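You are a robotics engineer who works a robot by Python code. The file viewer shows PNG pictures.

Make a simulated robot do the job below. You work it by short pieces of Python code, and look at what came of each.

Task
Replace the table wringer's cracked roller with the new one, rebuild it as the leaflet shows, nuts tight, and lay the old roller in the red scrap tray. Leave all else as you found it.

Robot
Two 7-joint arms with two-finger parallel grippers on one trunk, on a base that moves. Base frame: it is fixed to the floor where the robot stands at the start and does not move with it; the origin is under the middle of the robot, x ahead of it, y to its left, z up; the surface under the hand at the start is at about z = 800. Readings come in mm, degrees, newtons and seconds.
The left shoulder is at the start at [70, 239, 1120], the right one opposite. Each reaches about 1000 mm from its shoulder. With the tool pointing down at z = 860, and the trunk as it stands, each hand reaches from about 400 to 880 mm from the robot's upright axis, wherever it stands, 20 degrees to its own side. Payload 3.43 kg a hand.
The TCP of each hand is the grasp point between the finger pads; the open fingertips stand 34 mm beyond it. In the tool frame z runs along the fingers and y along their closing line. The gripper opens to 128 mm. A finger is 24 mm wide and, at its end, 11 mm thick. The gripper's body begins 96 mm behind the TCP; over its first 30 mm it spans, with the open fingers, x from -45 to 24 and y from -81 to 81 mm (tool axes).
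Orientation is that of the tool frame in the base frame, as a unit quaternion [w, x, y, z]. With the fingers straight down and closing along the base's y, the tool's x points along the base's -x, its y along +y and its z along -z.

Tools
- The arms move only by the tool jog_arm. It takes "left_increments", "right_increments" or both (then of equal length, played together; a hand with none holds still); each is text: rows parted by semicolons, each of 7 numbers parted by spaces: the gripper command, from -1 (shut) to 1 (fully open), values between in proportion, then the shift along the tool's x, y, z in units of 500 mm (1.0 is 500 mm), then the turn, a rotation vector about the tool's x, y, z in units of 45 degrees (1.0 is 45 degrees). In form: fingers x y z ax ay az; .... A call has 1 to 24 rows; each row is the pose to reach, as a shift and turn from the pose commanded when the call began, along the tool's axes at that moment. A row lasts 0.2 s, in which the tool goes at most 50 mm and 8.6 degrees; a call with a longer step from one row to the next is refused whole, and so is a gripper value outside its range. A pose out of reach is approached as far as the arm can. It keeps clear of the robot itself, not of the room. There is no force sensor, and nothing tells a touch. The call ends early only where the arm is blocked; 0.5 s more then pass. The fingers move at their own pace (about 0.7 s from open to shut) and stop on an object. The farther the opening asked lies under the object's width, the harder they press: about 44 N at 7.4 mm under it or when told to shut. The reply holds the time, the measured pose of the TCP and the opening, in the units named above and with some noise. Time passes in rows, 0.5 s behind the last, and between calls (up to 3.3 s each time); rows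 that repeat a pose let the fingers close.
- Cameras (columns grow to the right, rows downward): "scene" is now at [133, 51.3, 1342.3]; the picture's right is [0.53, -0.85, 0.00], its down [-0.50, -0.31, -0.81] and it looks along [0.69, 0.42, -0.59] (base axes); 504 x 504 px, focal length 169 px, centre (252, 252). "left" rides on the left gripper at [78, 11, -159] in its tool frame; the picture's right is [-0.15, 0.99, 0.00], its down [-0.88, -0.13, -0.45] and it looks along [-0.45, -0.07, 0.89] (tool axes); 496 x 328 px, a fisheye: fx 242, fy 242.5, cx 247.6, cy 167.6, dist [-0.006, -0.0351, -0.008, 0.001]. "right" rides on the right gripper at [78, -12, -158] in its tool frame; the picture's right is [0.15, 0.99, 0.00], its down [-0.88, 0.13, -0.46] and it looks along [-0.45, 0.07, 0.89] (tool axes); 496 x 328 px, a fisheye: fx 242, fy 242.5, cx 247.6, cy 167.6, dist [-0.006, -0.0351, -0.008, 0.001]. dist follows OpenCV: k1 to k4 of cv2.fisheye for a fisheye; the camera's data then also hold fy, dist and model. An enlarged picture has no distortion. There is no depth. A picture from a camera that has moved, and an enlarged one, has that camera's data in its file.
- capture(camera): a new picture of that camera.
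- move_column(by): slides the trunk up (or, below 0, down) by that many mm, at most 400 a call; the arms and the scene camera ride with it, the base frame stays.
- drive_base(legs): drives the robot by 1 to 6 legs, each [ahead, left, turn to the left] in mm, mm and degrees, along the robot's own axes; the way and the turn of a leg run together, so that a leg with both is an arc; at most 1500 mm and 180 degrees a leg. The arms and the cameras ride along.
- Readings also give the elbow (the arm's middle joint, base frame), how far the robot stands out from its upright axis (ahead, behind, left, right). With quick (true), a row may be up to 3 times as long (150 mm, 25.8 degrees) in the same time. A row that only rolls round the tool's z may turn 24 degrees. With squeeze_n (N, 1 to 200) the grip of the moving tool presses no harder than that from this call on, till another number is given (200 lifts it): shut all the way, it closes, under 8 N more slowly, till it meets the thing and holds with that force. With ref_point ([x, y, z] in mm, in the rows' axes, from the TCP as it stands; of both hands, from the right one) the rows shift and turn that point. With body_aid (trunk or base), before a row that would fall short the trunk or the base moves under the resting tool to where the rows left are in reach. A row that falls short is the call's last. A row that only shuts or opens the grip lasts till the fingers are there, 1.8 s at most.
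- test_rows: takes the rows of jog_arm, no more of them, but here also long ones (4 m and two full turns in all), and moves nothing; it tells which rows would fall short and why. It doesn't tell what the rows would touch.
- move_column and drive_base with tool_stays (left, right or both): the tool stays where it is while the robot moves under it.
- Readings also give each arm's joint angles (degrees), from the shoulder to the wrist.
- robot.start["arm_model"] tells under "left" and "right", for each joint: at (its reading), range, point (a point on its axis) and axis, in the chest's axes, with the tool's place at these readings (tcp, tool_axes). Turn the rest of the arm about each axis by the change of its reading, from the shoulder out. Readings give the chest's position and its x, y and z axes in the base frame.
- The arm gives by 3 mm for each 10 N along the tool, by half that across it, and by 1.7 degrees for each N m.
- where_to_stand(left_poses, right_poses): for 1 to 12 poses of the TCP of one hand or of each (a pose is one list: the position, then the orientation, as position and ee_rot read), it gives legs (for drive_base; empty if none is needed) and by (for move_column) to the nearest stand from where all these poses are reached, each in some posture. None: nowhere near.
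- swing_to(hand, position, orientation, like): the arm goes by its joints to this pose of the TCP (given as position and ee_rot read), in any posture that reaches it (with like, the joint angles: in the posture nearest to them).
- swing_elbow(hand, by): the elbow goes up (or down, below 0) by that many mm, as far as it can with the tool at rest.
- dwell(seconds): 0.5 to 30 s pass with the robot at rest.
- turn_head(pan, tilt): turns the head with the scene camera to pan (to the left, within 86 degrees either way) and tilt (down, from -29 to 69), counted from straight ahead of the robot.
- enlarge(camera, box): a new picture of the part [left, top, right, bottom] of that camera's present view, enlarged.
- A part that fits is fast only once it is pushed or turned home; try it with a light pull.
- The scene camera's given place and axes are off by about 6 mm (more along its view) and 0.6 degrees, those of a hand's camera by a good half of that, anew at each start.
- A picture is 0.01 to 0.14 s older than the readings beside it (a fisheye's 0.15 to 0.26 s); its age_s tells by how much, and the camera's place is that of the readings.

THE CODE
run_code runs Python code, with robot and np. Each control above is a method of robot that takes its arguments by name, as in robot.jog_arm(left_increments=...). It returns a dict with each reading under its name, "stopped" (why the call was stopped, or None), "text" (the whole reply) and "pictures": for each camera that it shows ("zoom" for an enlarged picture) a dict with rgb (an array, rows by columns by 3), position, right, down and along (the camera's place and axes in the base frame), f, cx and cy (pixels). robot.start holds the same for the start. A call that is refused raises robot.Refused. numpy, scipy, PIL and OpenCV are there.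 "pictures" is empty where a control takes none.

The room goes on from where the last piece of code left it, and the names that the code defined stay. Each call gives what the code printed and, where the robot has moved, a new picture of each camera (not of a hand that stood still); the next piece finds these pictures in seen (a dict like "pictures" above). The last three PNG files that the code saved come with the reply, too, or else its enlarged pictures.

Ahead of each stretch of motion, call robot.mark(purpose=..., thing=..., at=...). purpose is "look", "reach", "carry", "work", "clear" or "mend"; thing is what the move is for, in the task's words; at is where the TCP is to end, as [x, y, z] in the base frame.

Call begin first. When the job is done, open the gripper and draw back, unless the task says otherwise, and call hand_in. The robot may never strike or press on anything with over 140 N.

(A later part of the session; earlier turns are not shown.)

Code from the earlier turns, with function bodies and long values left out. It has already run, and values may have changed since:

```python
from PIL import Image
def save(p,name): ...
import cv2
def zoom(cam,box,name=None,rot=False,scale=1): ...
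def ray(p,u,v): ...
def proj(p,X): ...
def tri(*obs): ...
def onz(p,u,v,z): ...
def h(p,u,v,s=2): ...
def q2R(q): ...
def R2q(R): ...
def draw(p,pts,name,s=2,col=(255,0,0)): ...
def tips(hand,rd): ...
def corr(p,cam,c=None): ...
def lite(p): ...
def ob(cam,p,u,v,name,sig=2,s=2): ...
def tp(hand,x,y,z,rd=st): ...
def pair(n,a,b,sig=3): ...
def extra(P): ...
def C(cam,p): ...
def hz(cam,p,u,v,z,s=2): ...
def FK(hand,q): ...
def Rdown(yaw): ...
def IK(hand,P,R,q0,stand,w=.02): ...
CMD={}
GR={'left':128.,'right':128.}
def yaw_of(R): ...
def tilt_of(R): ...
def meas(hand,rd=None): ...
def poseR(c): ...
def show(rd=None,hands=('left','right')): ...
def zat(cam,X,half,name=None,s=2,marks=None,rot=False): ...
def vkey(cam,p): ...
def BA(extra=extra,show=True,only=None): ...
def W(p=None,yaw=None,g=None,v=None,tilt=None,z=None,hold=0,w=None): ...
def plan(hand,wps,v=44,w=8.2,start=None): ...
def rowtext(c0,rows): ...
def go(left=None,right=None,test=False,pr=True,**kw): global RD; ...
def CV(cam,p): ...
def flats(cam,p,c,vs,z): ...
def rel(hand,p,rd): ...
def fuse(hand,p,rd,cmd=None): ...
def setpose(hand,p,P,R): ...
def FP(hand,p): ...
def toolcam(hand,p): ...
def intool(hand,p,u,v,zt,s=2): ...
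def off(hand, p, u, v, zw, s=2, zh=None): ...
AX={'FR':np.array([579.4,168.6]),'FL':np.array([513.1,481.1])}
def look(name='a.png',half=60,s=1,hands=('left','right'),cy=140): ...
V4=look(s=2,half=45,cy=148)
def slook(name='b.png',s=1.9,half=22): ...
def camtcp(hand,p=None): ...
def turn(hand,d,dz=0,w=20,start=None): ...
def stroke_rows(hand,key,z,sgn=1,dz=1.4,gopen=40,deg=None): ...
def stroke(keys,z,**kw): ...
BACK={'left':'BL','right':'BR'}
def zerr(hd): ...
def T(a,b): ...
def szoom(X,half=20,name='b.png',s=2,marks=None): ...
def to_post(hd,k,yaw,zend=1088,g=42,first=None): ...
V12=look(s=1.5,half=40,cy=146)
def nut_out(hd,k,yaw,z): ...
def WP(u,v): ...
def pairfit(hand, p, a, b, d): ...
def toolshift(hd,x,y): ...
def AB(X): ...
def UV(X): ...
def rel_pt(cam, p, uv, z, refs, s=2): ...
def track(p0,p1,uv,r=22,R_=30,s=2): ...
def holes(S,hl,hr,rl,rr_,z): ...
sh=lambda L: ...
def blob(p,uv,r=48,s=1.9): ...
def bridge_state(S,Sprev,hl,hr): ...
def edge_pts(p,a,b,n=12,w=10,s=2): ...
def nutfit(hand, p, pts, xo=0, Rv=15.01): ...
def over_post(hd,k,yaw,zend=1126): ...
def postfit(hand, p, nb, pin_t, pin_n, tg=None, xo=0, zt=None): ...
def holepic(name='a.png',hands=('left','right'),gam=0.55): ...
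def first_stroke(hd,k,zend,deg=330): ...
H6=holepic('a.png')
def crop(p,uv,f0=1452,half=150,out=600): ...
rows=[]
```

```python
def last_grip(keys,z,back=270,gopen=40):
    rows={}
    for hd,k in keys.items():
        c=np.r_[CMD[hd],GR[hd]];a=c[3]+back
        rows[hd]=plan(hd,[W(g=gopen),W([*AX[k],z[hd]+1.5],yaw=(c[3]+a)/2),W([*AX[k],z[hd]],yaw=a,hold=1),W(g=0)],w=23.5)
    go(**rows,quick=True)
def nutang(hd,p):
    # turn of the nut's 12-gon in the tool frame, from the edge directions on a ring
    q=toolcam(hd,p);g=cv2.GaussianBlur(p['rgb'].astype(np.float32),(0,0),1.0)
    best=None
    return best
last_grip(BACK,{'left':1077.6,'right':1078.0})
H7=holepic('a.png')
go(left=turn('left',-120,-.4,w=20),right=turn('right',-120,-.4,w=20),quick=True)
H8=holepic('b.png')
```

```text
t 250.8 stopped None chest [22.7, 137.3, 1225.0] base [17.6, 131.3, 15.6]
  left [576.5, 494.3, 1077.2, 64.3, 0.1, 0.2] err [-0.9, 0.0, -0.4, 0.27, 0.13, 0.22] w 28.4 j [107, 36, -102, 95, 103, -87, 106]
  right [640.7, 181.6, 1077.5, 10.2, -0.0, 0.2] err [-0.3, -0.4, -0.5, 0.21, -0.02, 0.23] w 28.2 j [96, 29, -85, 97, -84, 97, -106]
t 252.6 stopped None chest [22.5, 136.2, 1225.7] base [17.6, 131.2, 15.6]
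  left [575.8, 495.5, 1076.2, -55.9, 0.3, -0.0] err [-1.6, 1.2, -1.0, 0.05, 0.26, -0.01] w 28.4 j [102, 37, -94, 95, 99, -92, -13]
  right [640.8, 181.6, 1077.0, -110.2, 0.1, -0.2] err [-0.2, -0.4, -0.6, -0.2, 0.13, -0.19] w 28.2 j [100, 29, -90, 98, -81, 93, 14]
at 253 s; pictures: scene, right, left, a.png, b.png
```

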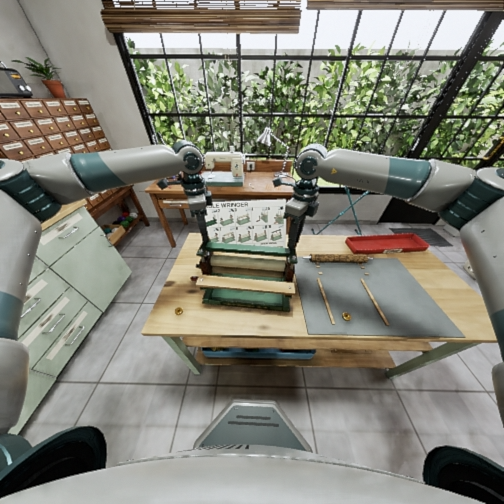

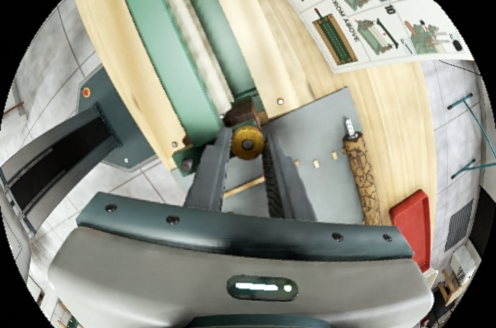

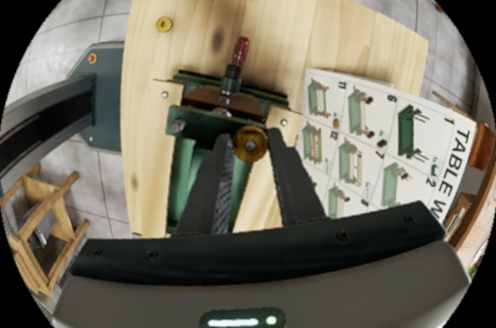

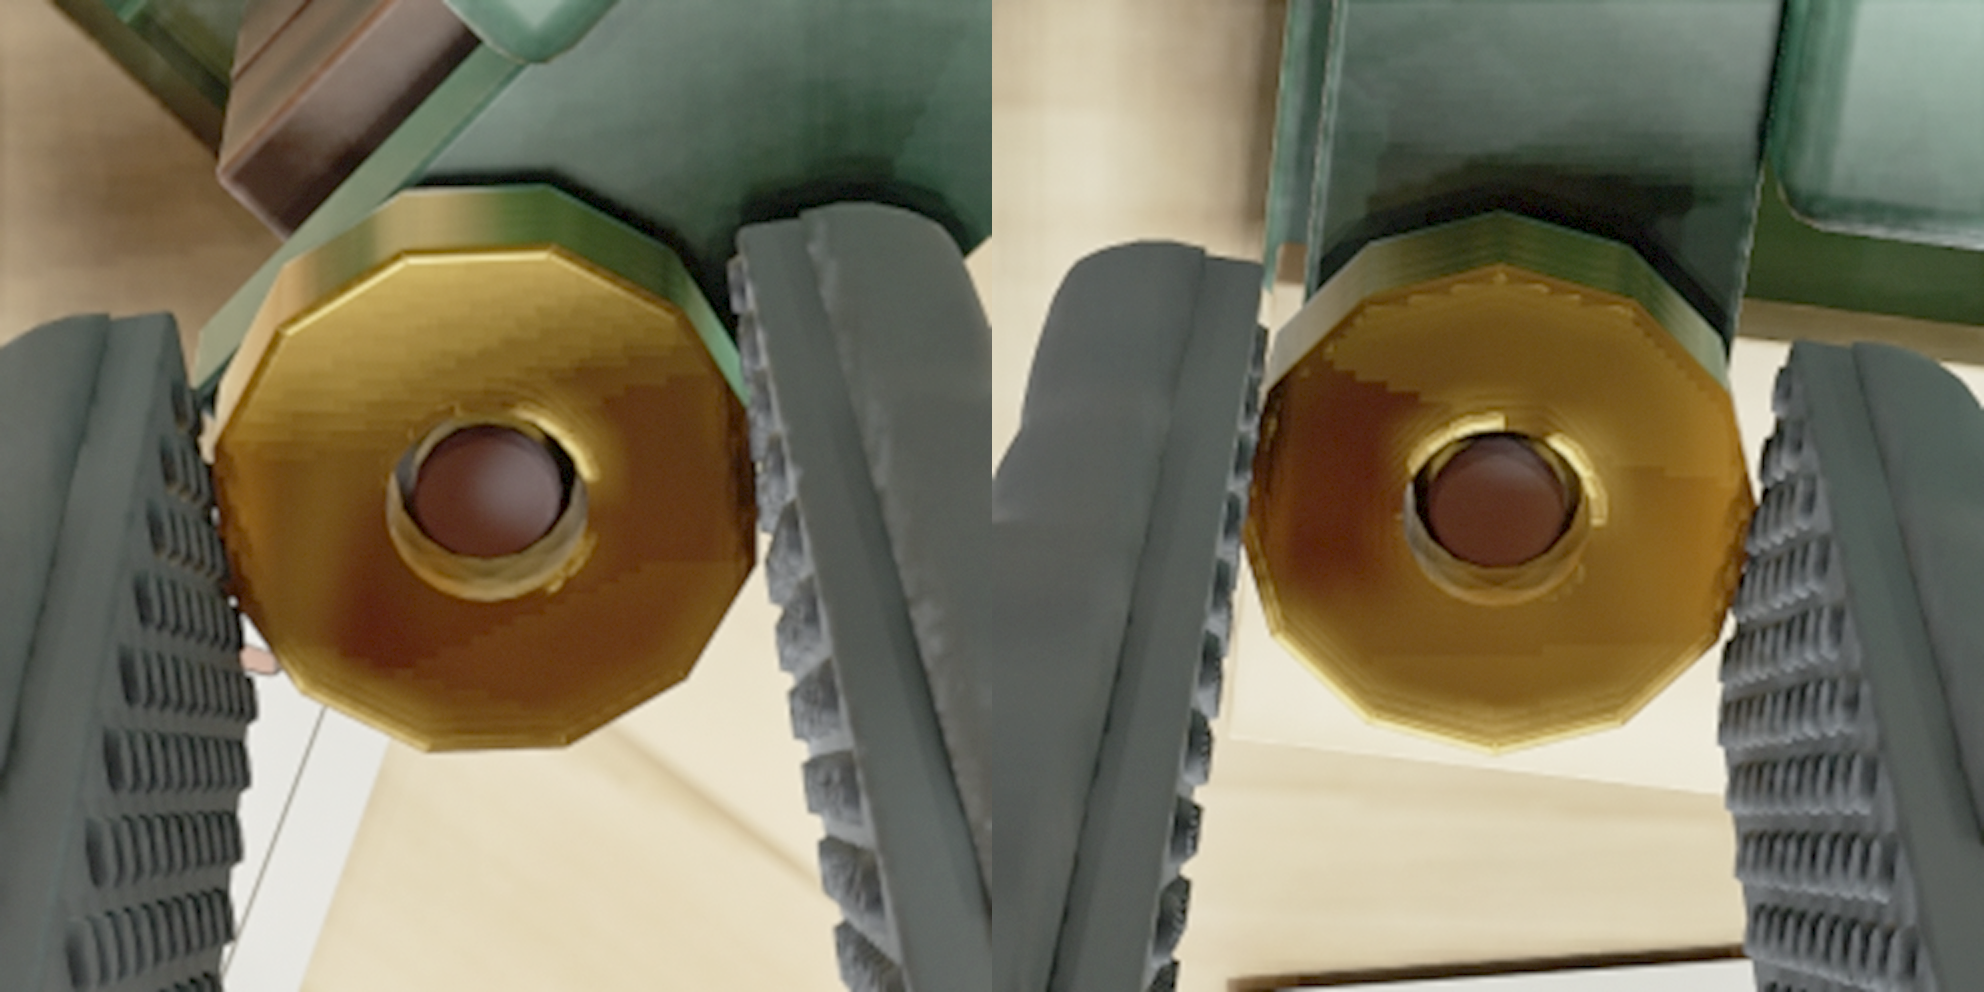

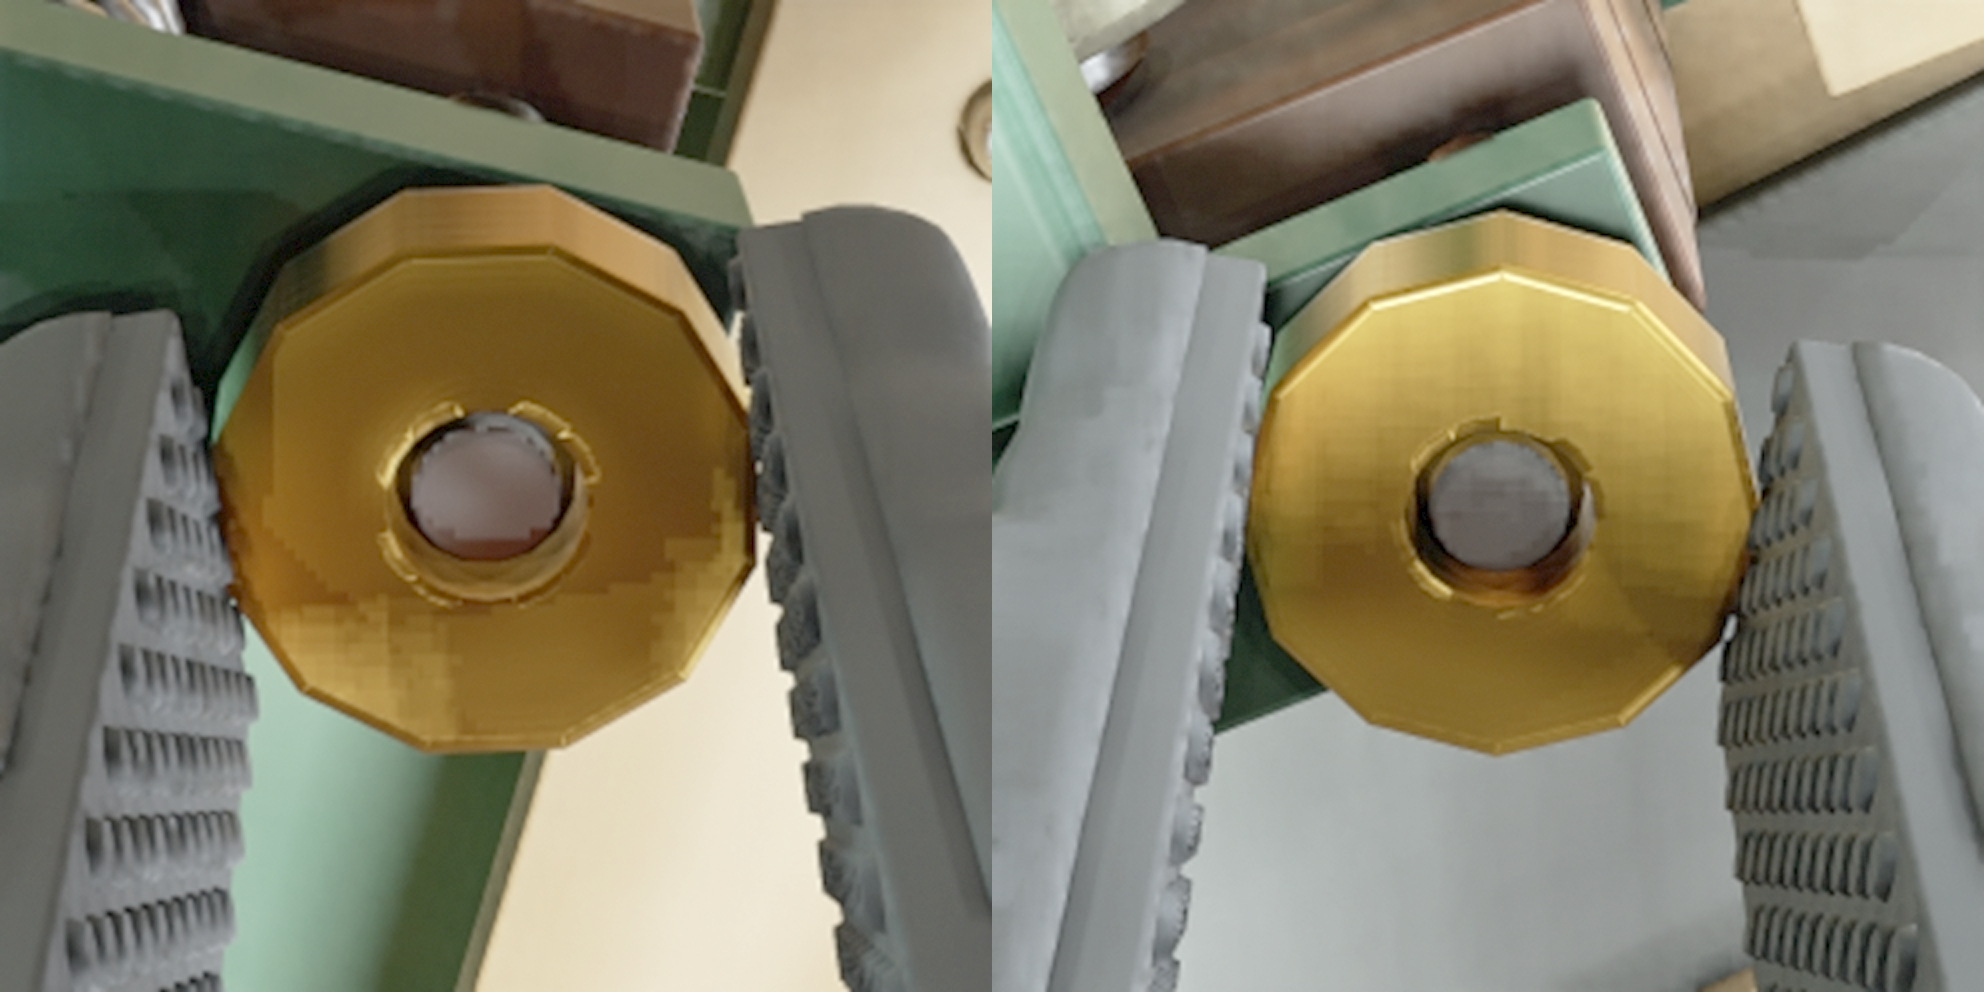

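```python
go(left=turn('left',-45,-.1,w=15),right=turn('right',-45,-.1,w=15),quick=True)
H9=holepic('b.png')
```

```text
t 253.9 stopped None chest [22.7, 135.9, 1228.0] base [17.6, 131.3, 15.6]
  left [576.1, 495.5, 1076.1, -100.7, 0.2, -0.0] err [-1.3, 1.2, -1.0, 0.29, 0.16, -0.02] w 28.4 j [100, 37, -92, 96, 98, -93, -57]
  right [640.9, 181.3, 1076.9, -155.2, -0.1, 0.3] err [-0.1, -0.7, -0.6, -0.18, -0.07, 0.34] w 28.2 j [101, 29, -93, 97, -80, 91, 58]
at 254 s; pictures: scene, right, left, b.png
```

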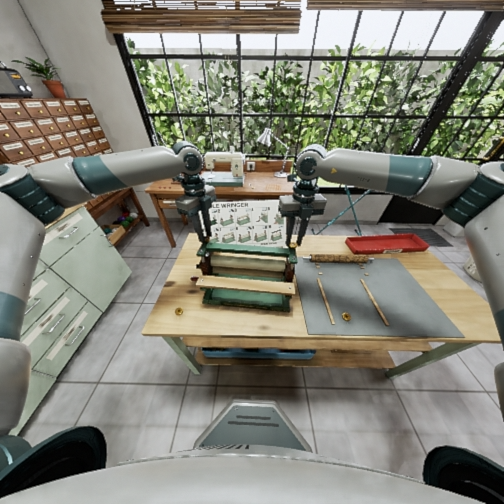

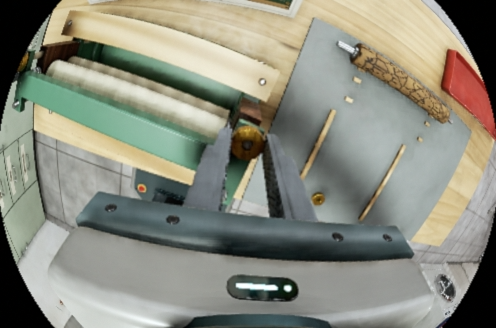

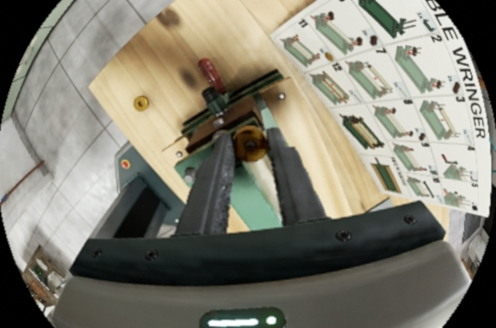

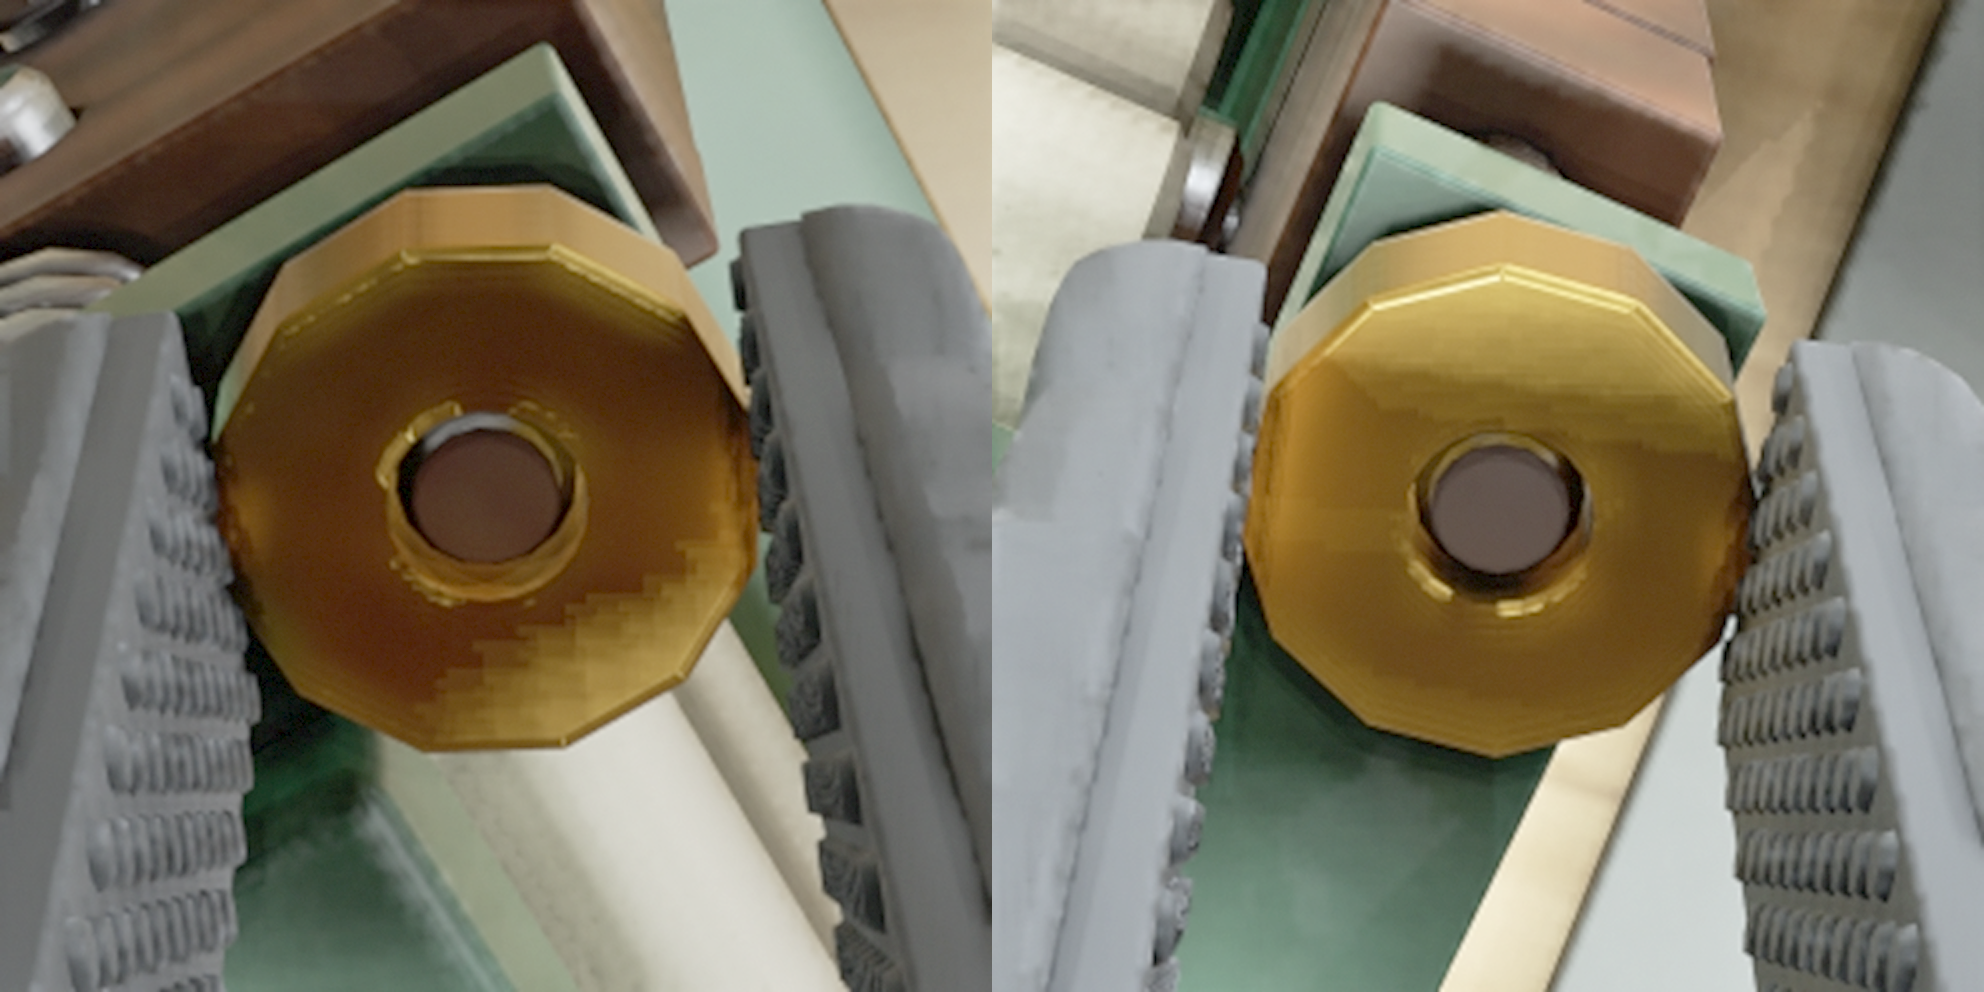

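```python
go(left=turn('left',-45,-.1,w=15),right=turn('right',-45,-.1,w=15),quick=True)
H10=holepic('b.png')
S55=slook('a.png')
```

```text
t 255.1 stopped None chest [23.0, 135.9, 1222.3] base [17.6, 131.2, 15.6]
  left [576.1, 495.6, 1075.7, -145.9, 0.1, 0.1] err [-1.3, 1.3, -1.3, 0.08, 0.08, 0.14] w 28.4 j [99, 36, -90, 95, 98, -95, -102]
  right [640.8, 181.1, 1076.7, 159.9, 0.1, -0.0] err [-0.2, -0.9, -0.7, -0.15, 0.11, -0.02] w 28.2 j [104, 29, -96, 97, -78, 89, 103]
at 255 s; pictures: scene, right, left, b.png, a.png
```

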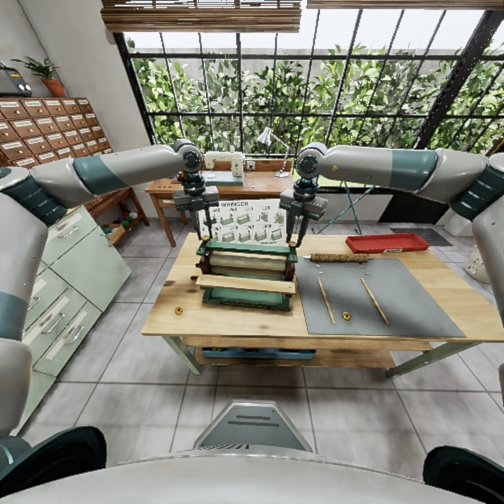

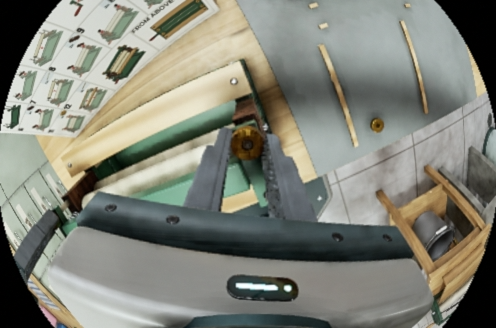

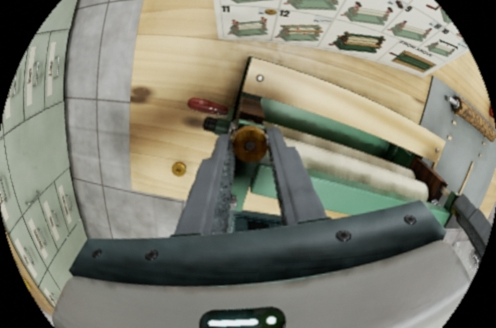

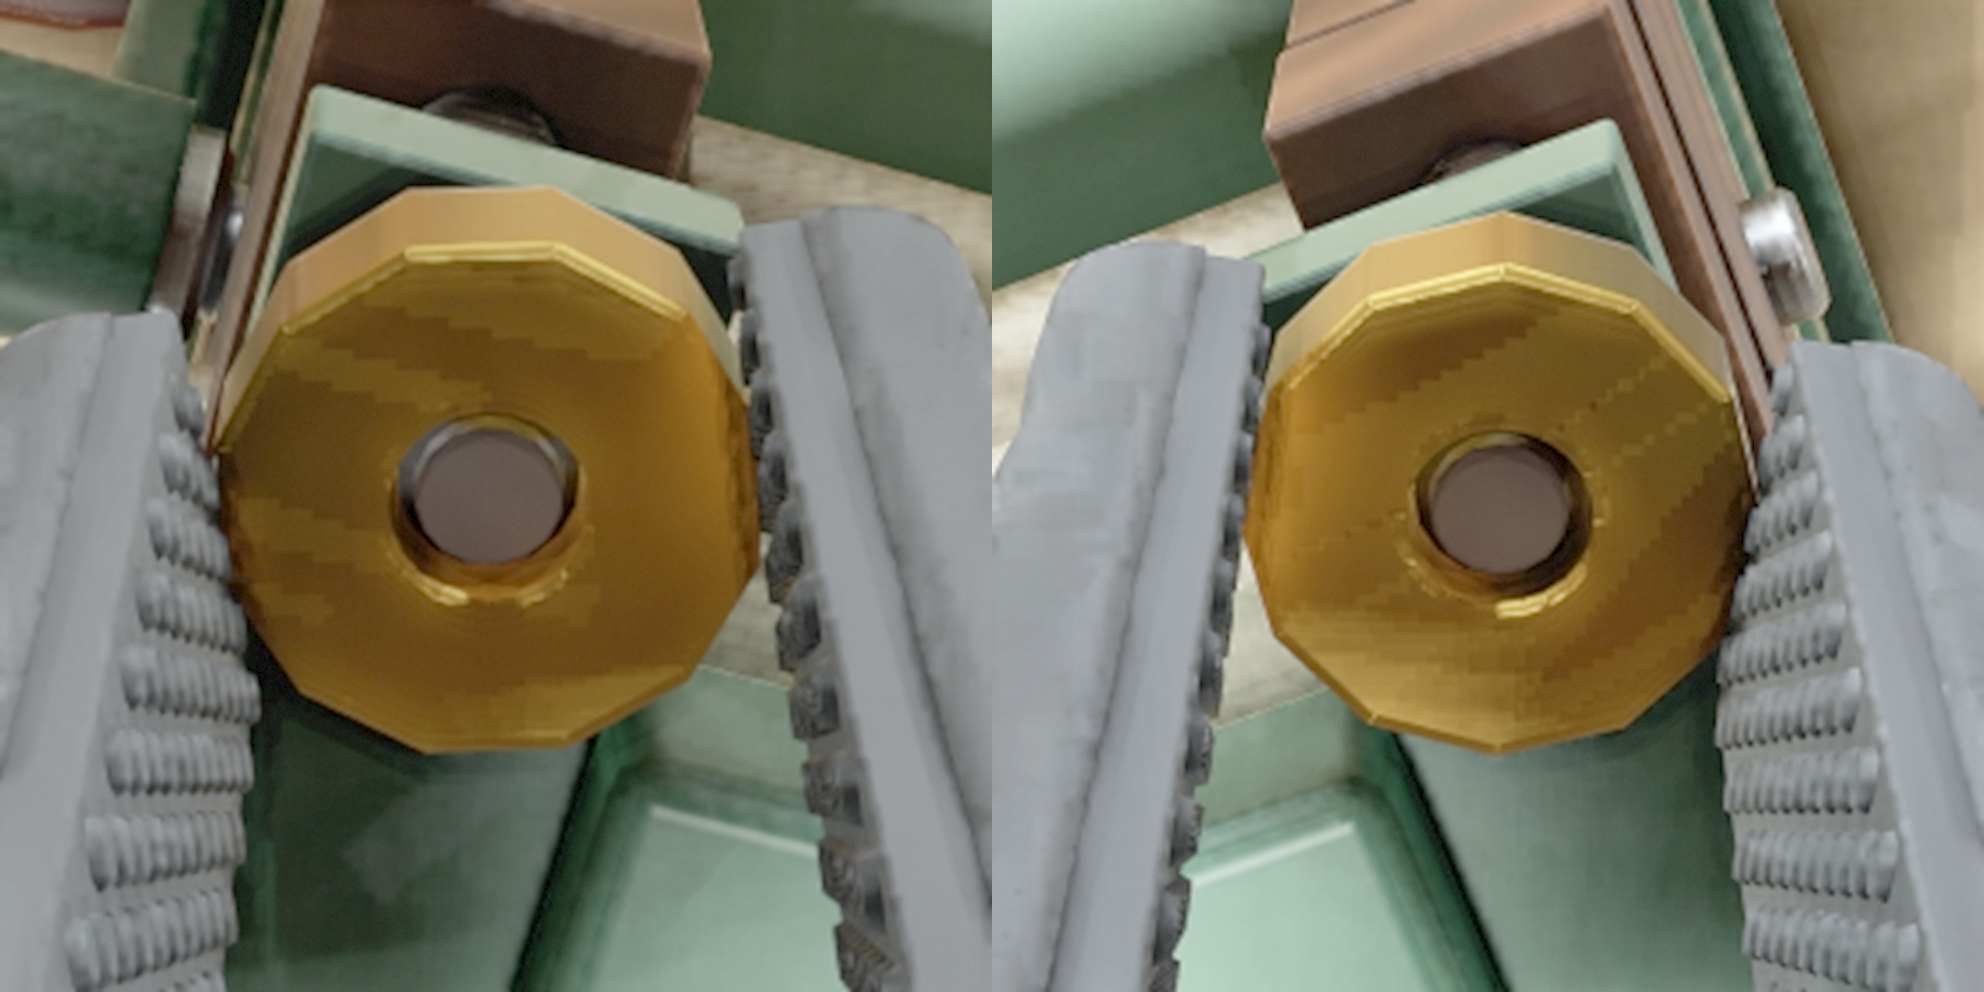

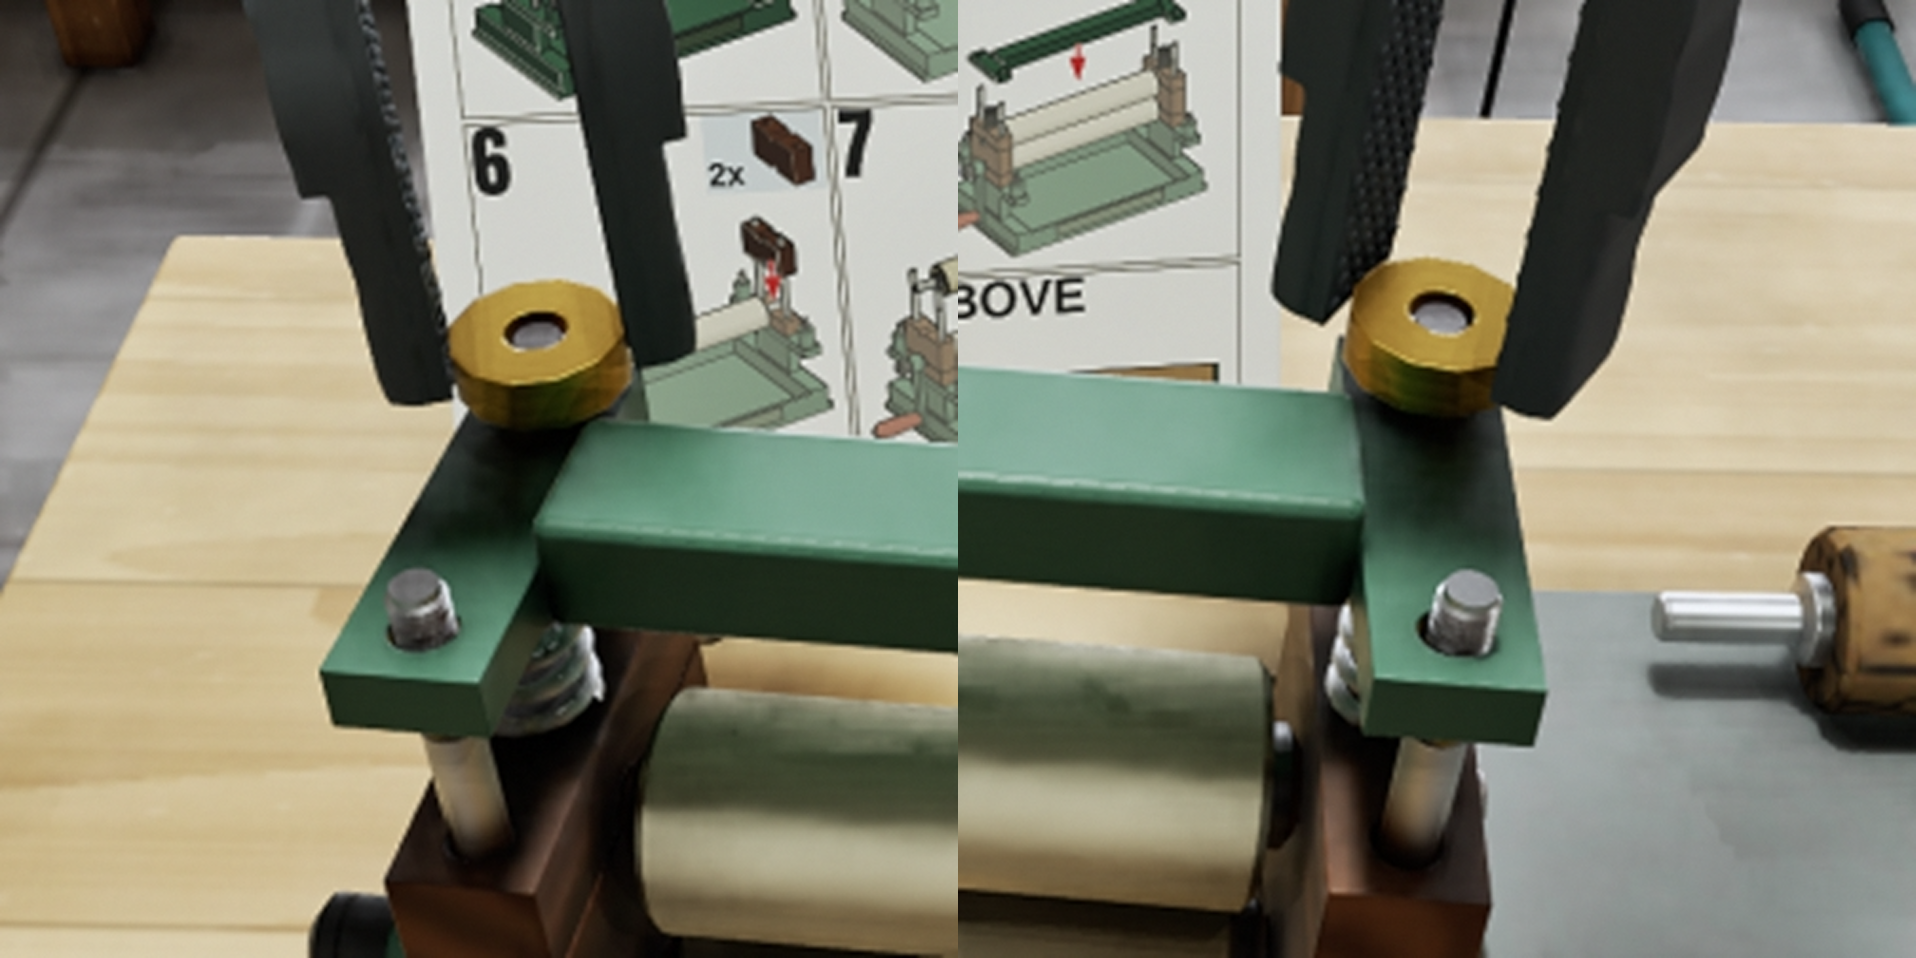

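```python
import re
names=[n for n in globals() if re.match(r'^S\d',n)]
for n in names:
    v=globals()[n]
    if isinstance(v,dict):
        print(n, ('pic',v['rgb'].shape,round(v['f'])) if 'rgb' in v else {k:round(v[k]['f']) for k in v if isinstance(v[k],dict)})
```

```text
S0 ('pic', (504, 504, 3), 711)
S0m ('pic', (504, 504, 3), 418)
S0L ('pic', (504, 504, 3), 1706)
S0R ('pic', (504, 504, 3), 1706)
S0w ('pic', (504, 504, 3), 426)
S1L ('pic', (504, 504, 3), 1706)
S1R ('pic', (504, 504, 3), 1706)
S1m ('pic', (504, 504, 3), 711)
S2L ('pic', (504, 504, 3), 1218)
S2R ('pic', (504, 504, 3), 1218)
S3R ('pic', (504, 504, 3), 1706)
S3L ('pic', (504, 504, 3), 1706)
S4 {'left': 1938, 'right': 1938}
S5 {'left': 1938, 'right': 1938}
S5b ('pic', (504, 504, 3), 609)
S6 {'left': 1938, 'right': 1938}
S7 {'left': 1938, 'right': 1938}
S8 {'left': 1938, 'right': 1938}
S9 {'left': 1938, 'right': 1938}
S10 {'left': 1938, 'right': 1938}
S13 {'left': 1938, 'right': 1938}
S14 {'left': 1938, 'right': 1938}
S15 {'left': 1938, 'right': 1938}
S16 {'left': 1938, 'right': 1938}
S17 {'left': 1938, 'right': 1938}
S18 {'left': 1938, 'right': 1938}
S19 ('pic', (504, 504, 3), 711)
S20 {'left': 1938, 'right': 1938}
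S21 {'left': 1640, 'right': 1640}
S22 {'left': 1640, 'right': 1640}
S25 {'left': 1640, 'right': 1640}
S26 {'left': 1640, 'right': 1640}
S29 {'left': 1640, 'right': 1640}
S30 {'left': 1640, 'right': 1640}
S31 {'left': 1640, 'right': 1640}
S33 {'left': 1640, 'right': 1640}
S35 {'left': 1640, 'right': 1640}
S36 {'left': 1640, 'right': 1640}
S38 {'left': 1938, 'right': 1938}
S39 {'left': 1938, 'right': 1938}
S40 {'left': 1938, 'right': 1938}
S41 {'left': 1938, 'right': 1938}
S42 {'left': 1938, 'right': 1938}
S43 {'left': 1938, 'right': 1938}
S44 {'left': 1938, 'right': 1938}
S47 {'left': 1938, 'right': 1938}
S49 {'left': 1938, 'right': 1938}
S51 {'left': 1938, 'right': 1938}
S52 {'left': 1938, 'right': 1938}
S53 {'left': 1938, 'right': 1938}
S54 {'left': 1938, 'right': 1938}
S55 {'left': 1938, 'right': 1938}
at 255 s; pictures: none, as the robot has not moved
```

```python
def sheet(lst,name,side):
    ims=[cv2.resize(globals()[n][side]['rgb'][100:440,130:400],None,fx=1.8,fy=1.8,interpolation=cv2.INTER_CUBIC) for n in lst]
    for im,n in zip(ims,lst): cv2.putText(im,n,(10,30),0,1,(255,0,0),2)
    Image.fromarray(np.vstack([np.hstack(ims[:4]),np.hstack(ims[4:8])])).save(name)
l=['S4','S6','S8','S9','S10','S13','S54','S55']
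sheet(l,'a.png','left');sheet(l,'b.png','right')
```

```text
at 255 s; pictures: a.png, b.png
```

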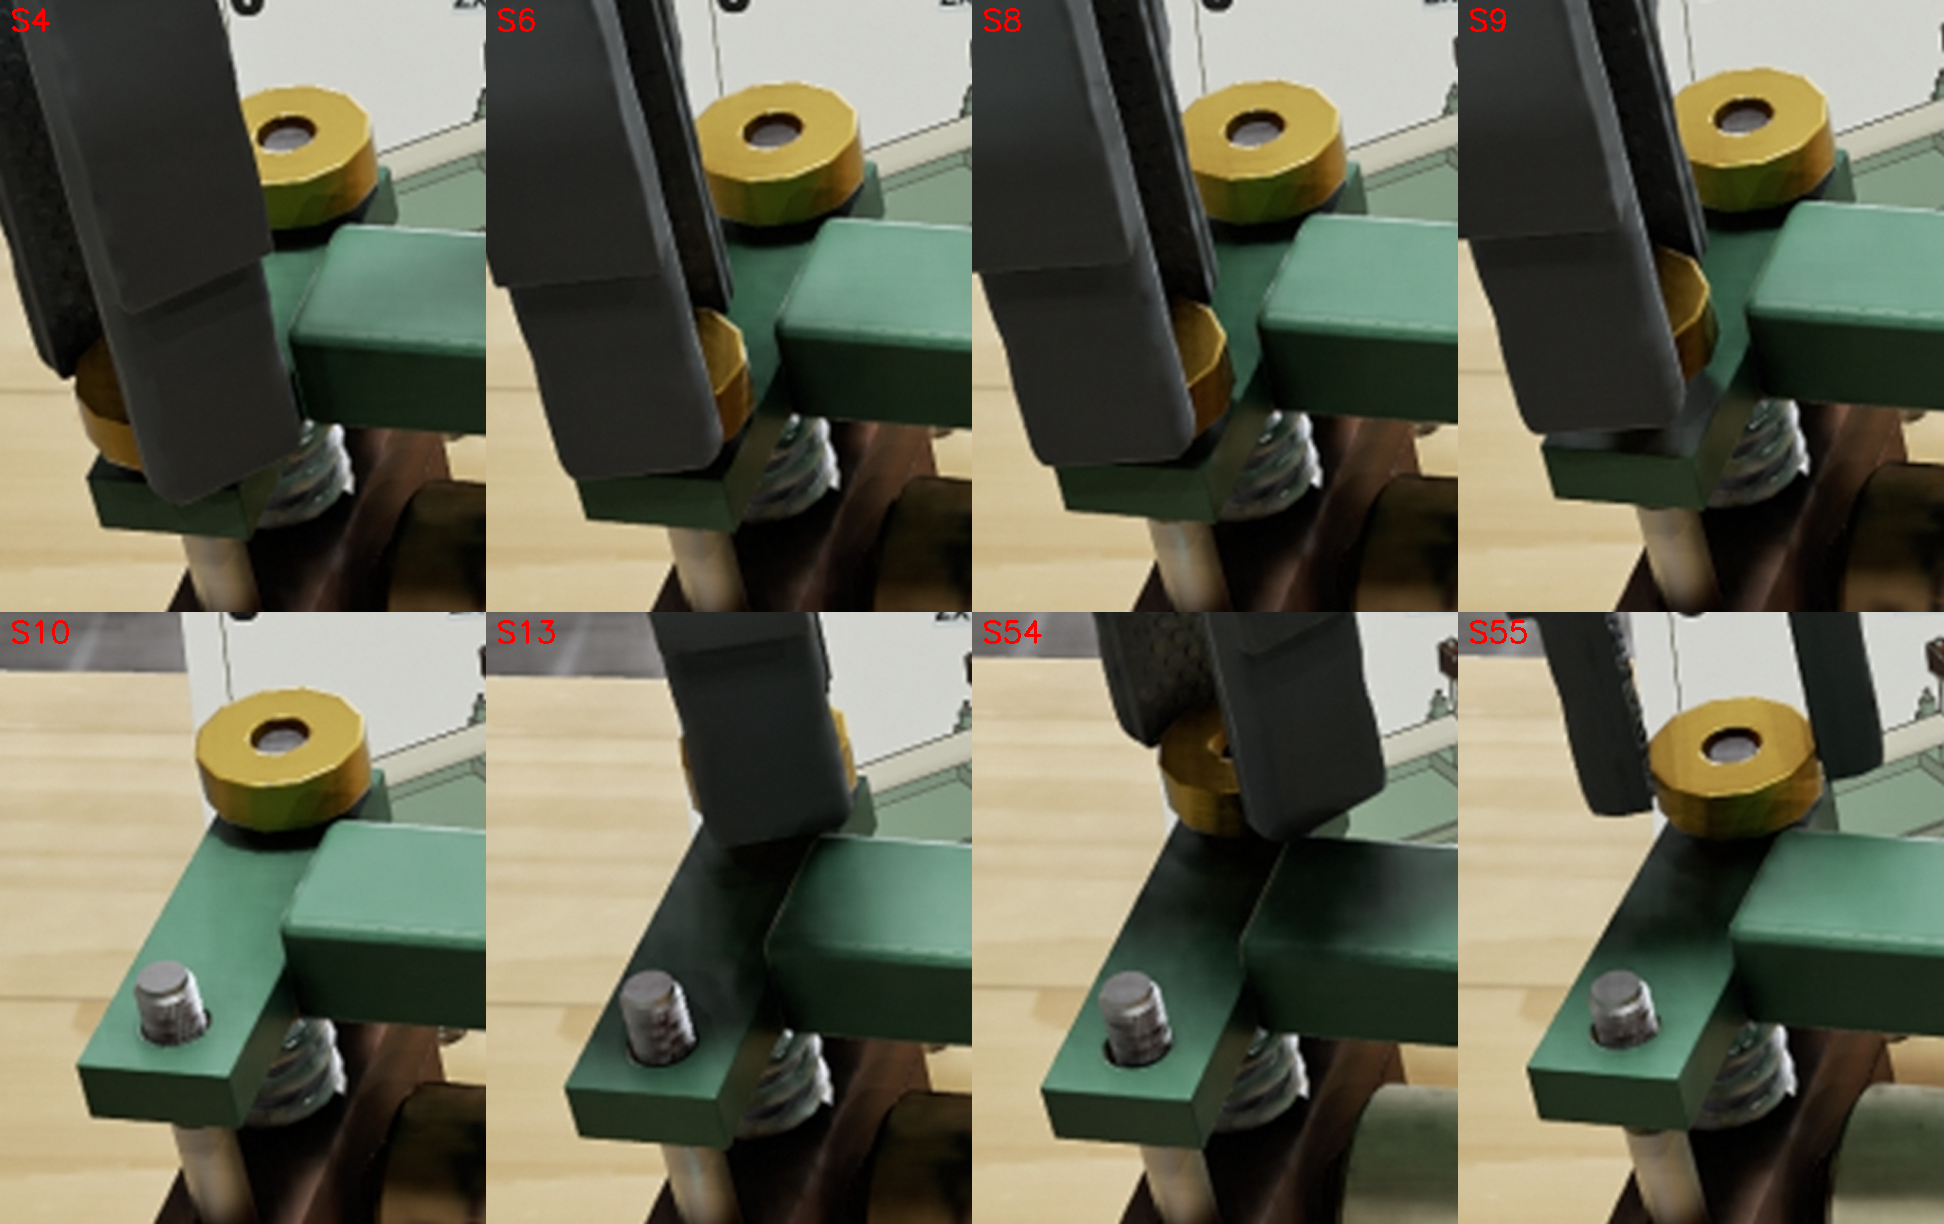

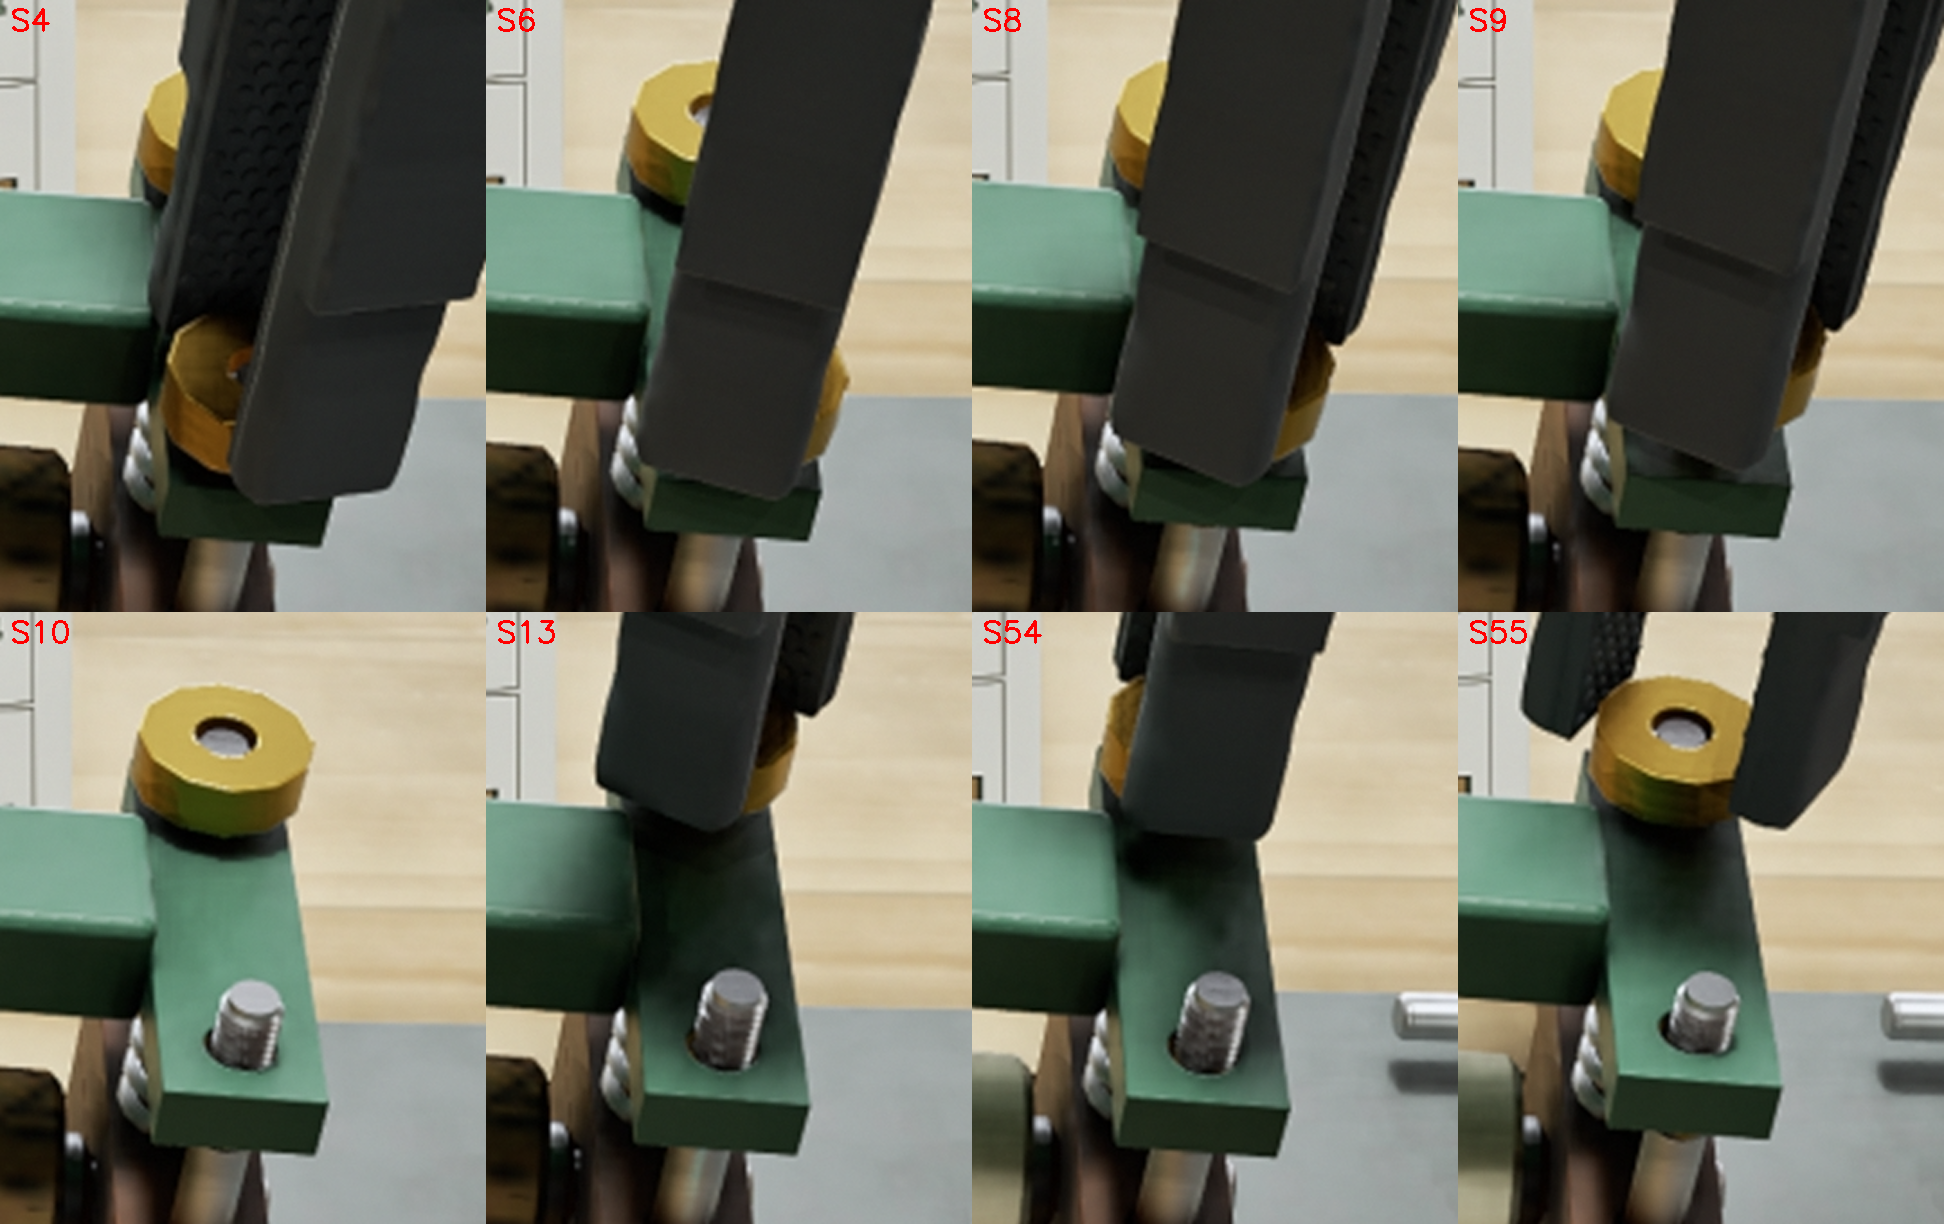

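```python
from scipy.ndimage import map_coordinates
def rect(hd,p,zt=31,half=20,ppm=20):
    q=toolcam(hd,p);n=int(2*half*ppm);a=(np.arange(n)+.5)/ppm-half
    Y,X=np.meshgrid(a,-a)   # rows: +x up, cols: +y right
    P=np.stack([X,Y,np.full_like(X,zt)],-1).reshape(-1,3)
    d=P-q['position'];z=d@q['along'];u=q['cx']+q['f']*(d@q['right'])/z;v=q['cy']+q['f']*(d@q['down'])/z
    return cv2.remap(p['rgb'],(u-.5).reshape(n,n).astype(np.float32),(v-.5).reshape(n,n).astype(np.float32),cv2.INTER_CUBIC)
def ringfit(im,c0,r0,angs,w=14,ppm=20,poly=None):
    g=cv2.GaussianBlur(im.astype(np.float32),(0,0),1.5);pts=[]
    for a in np.radians(angs):
        rr=r0*ppm+np.arange(-w,w+.1,.5);xs=c0[0]+rr*np.cos(a);ys=c0[1]+rr*np.sin(a)
        pr=np.stack([map_coordinates(g[...,k],[ys,xs],order=1) for k in range(3)],-1)
        gr=np.linalg.norm(np.gradient(pr,axis=0),axis=1);i=np.argmax(gr);pts.append((xs[i],ys[i]))
    return np.array(pts)
ims={}
for hd in('left','right'):
    for n in('V12','H6','H7','H10'): ims[hd,n]=rect(hd,globals()[n][hd],half=20,ppm=12)
Image.fromarray(np.vstack([np.hstack([(255*(ims[hd,n]/255.)**.6).astype(np.uint8) for n in('V12','H6','H7','H10')]) for hd in('left','right')])).save('a.png')
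```

```text
at 255 s; pictures: a.png
```

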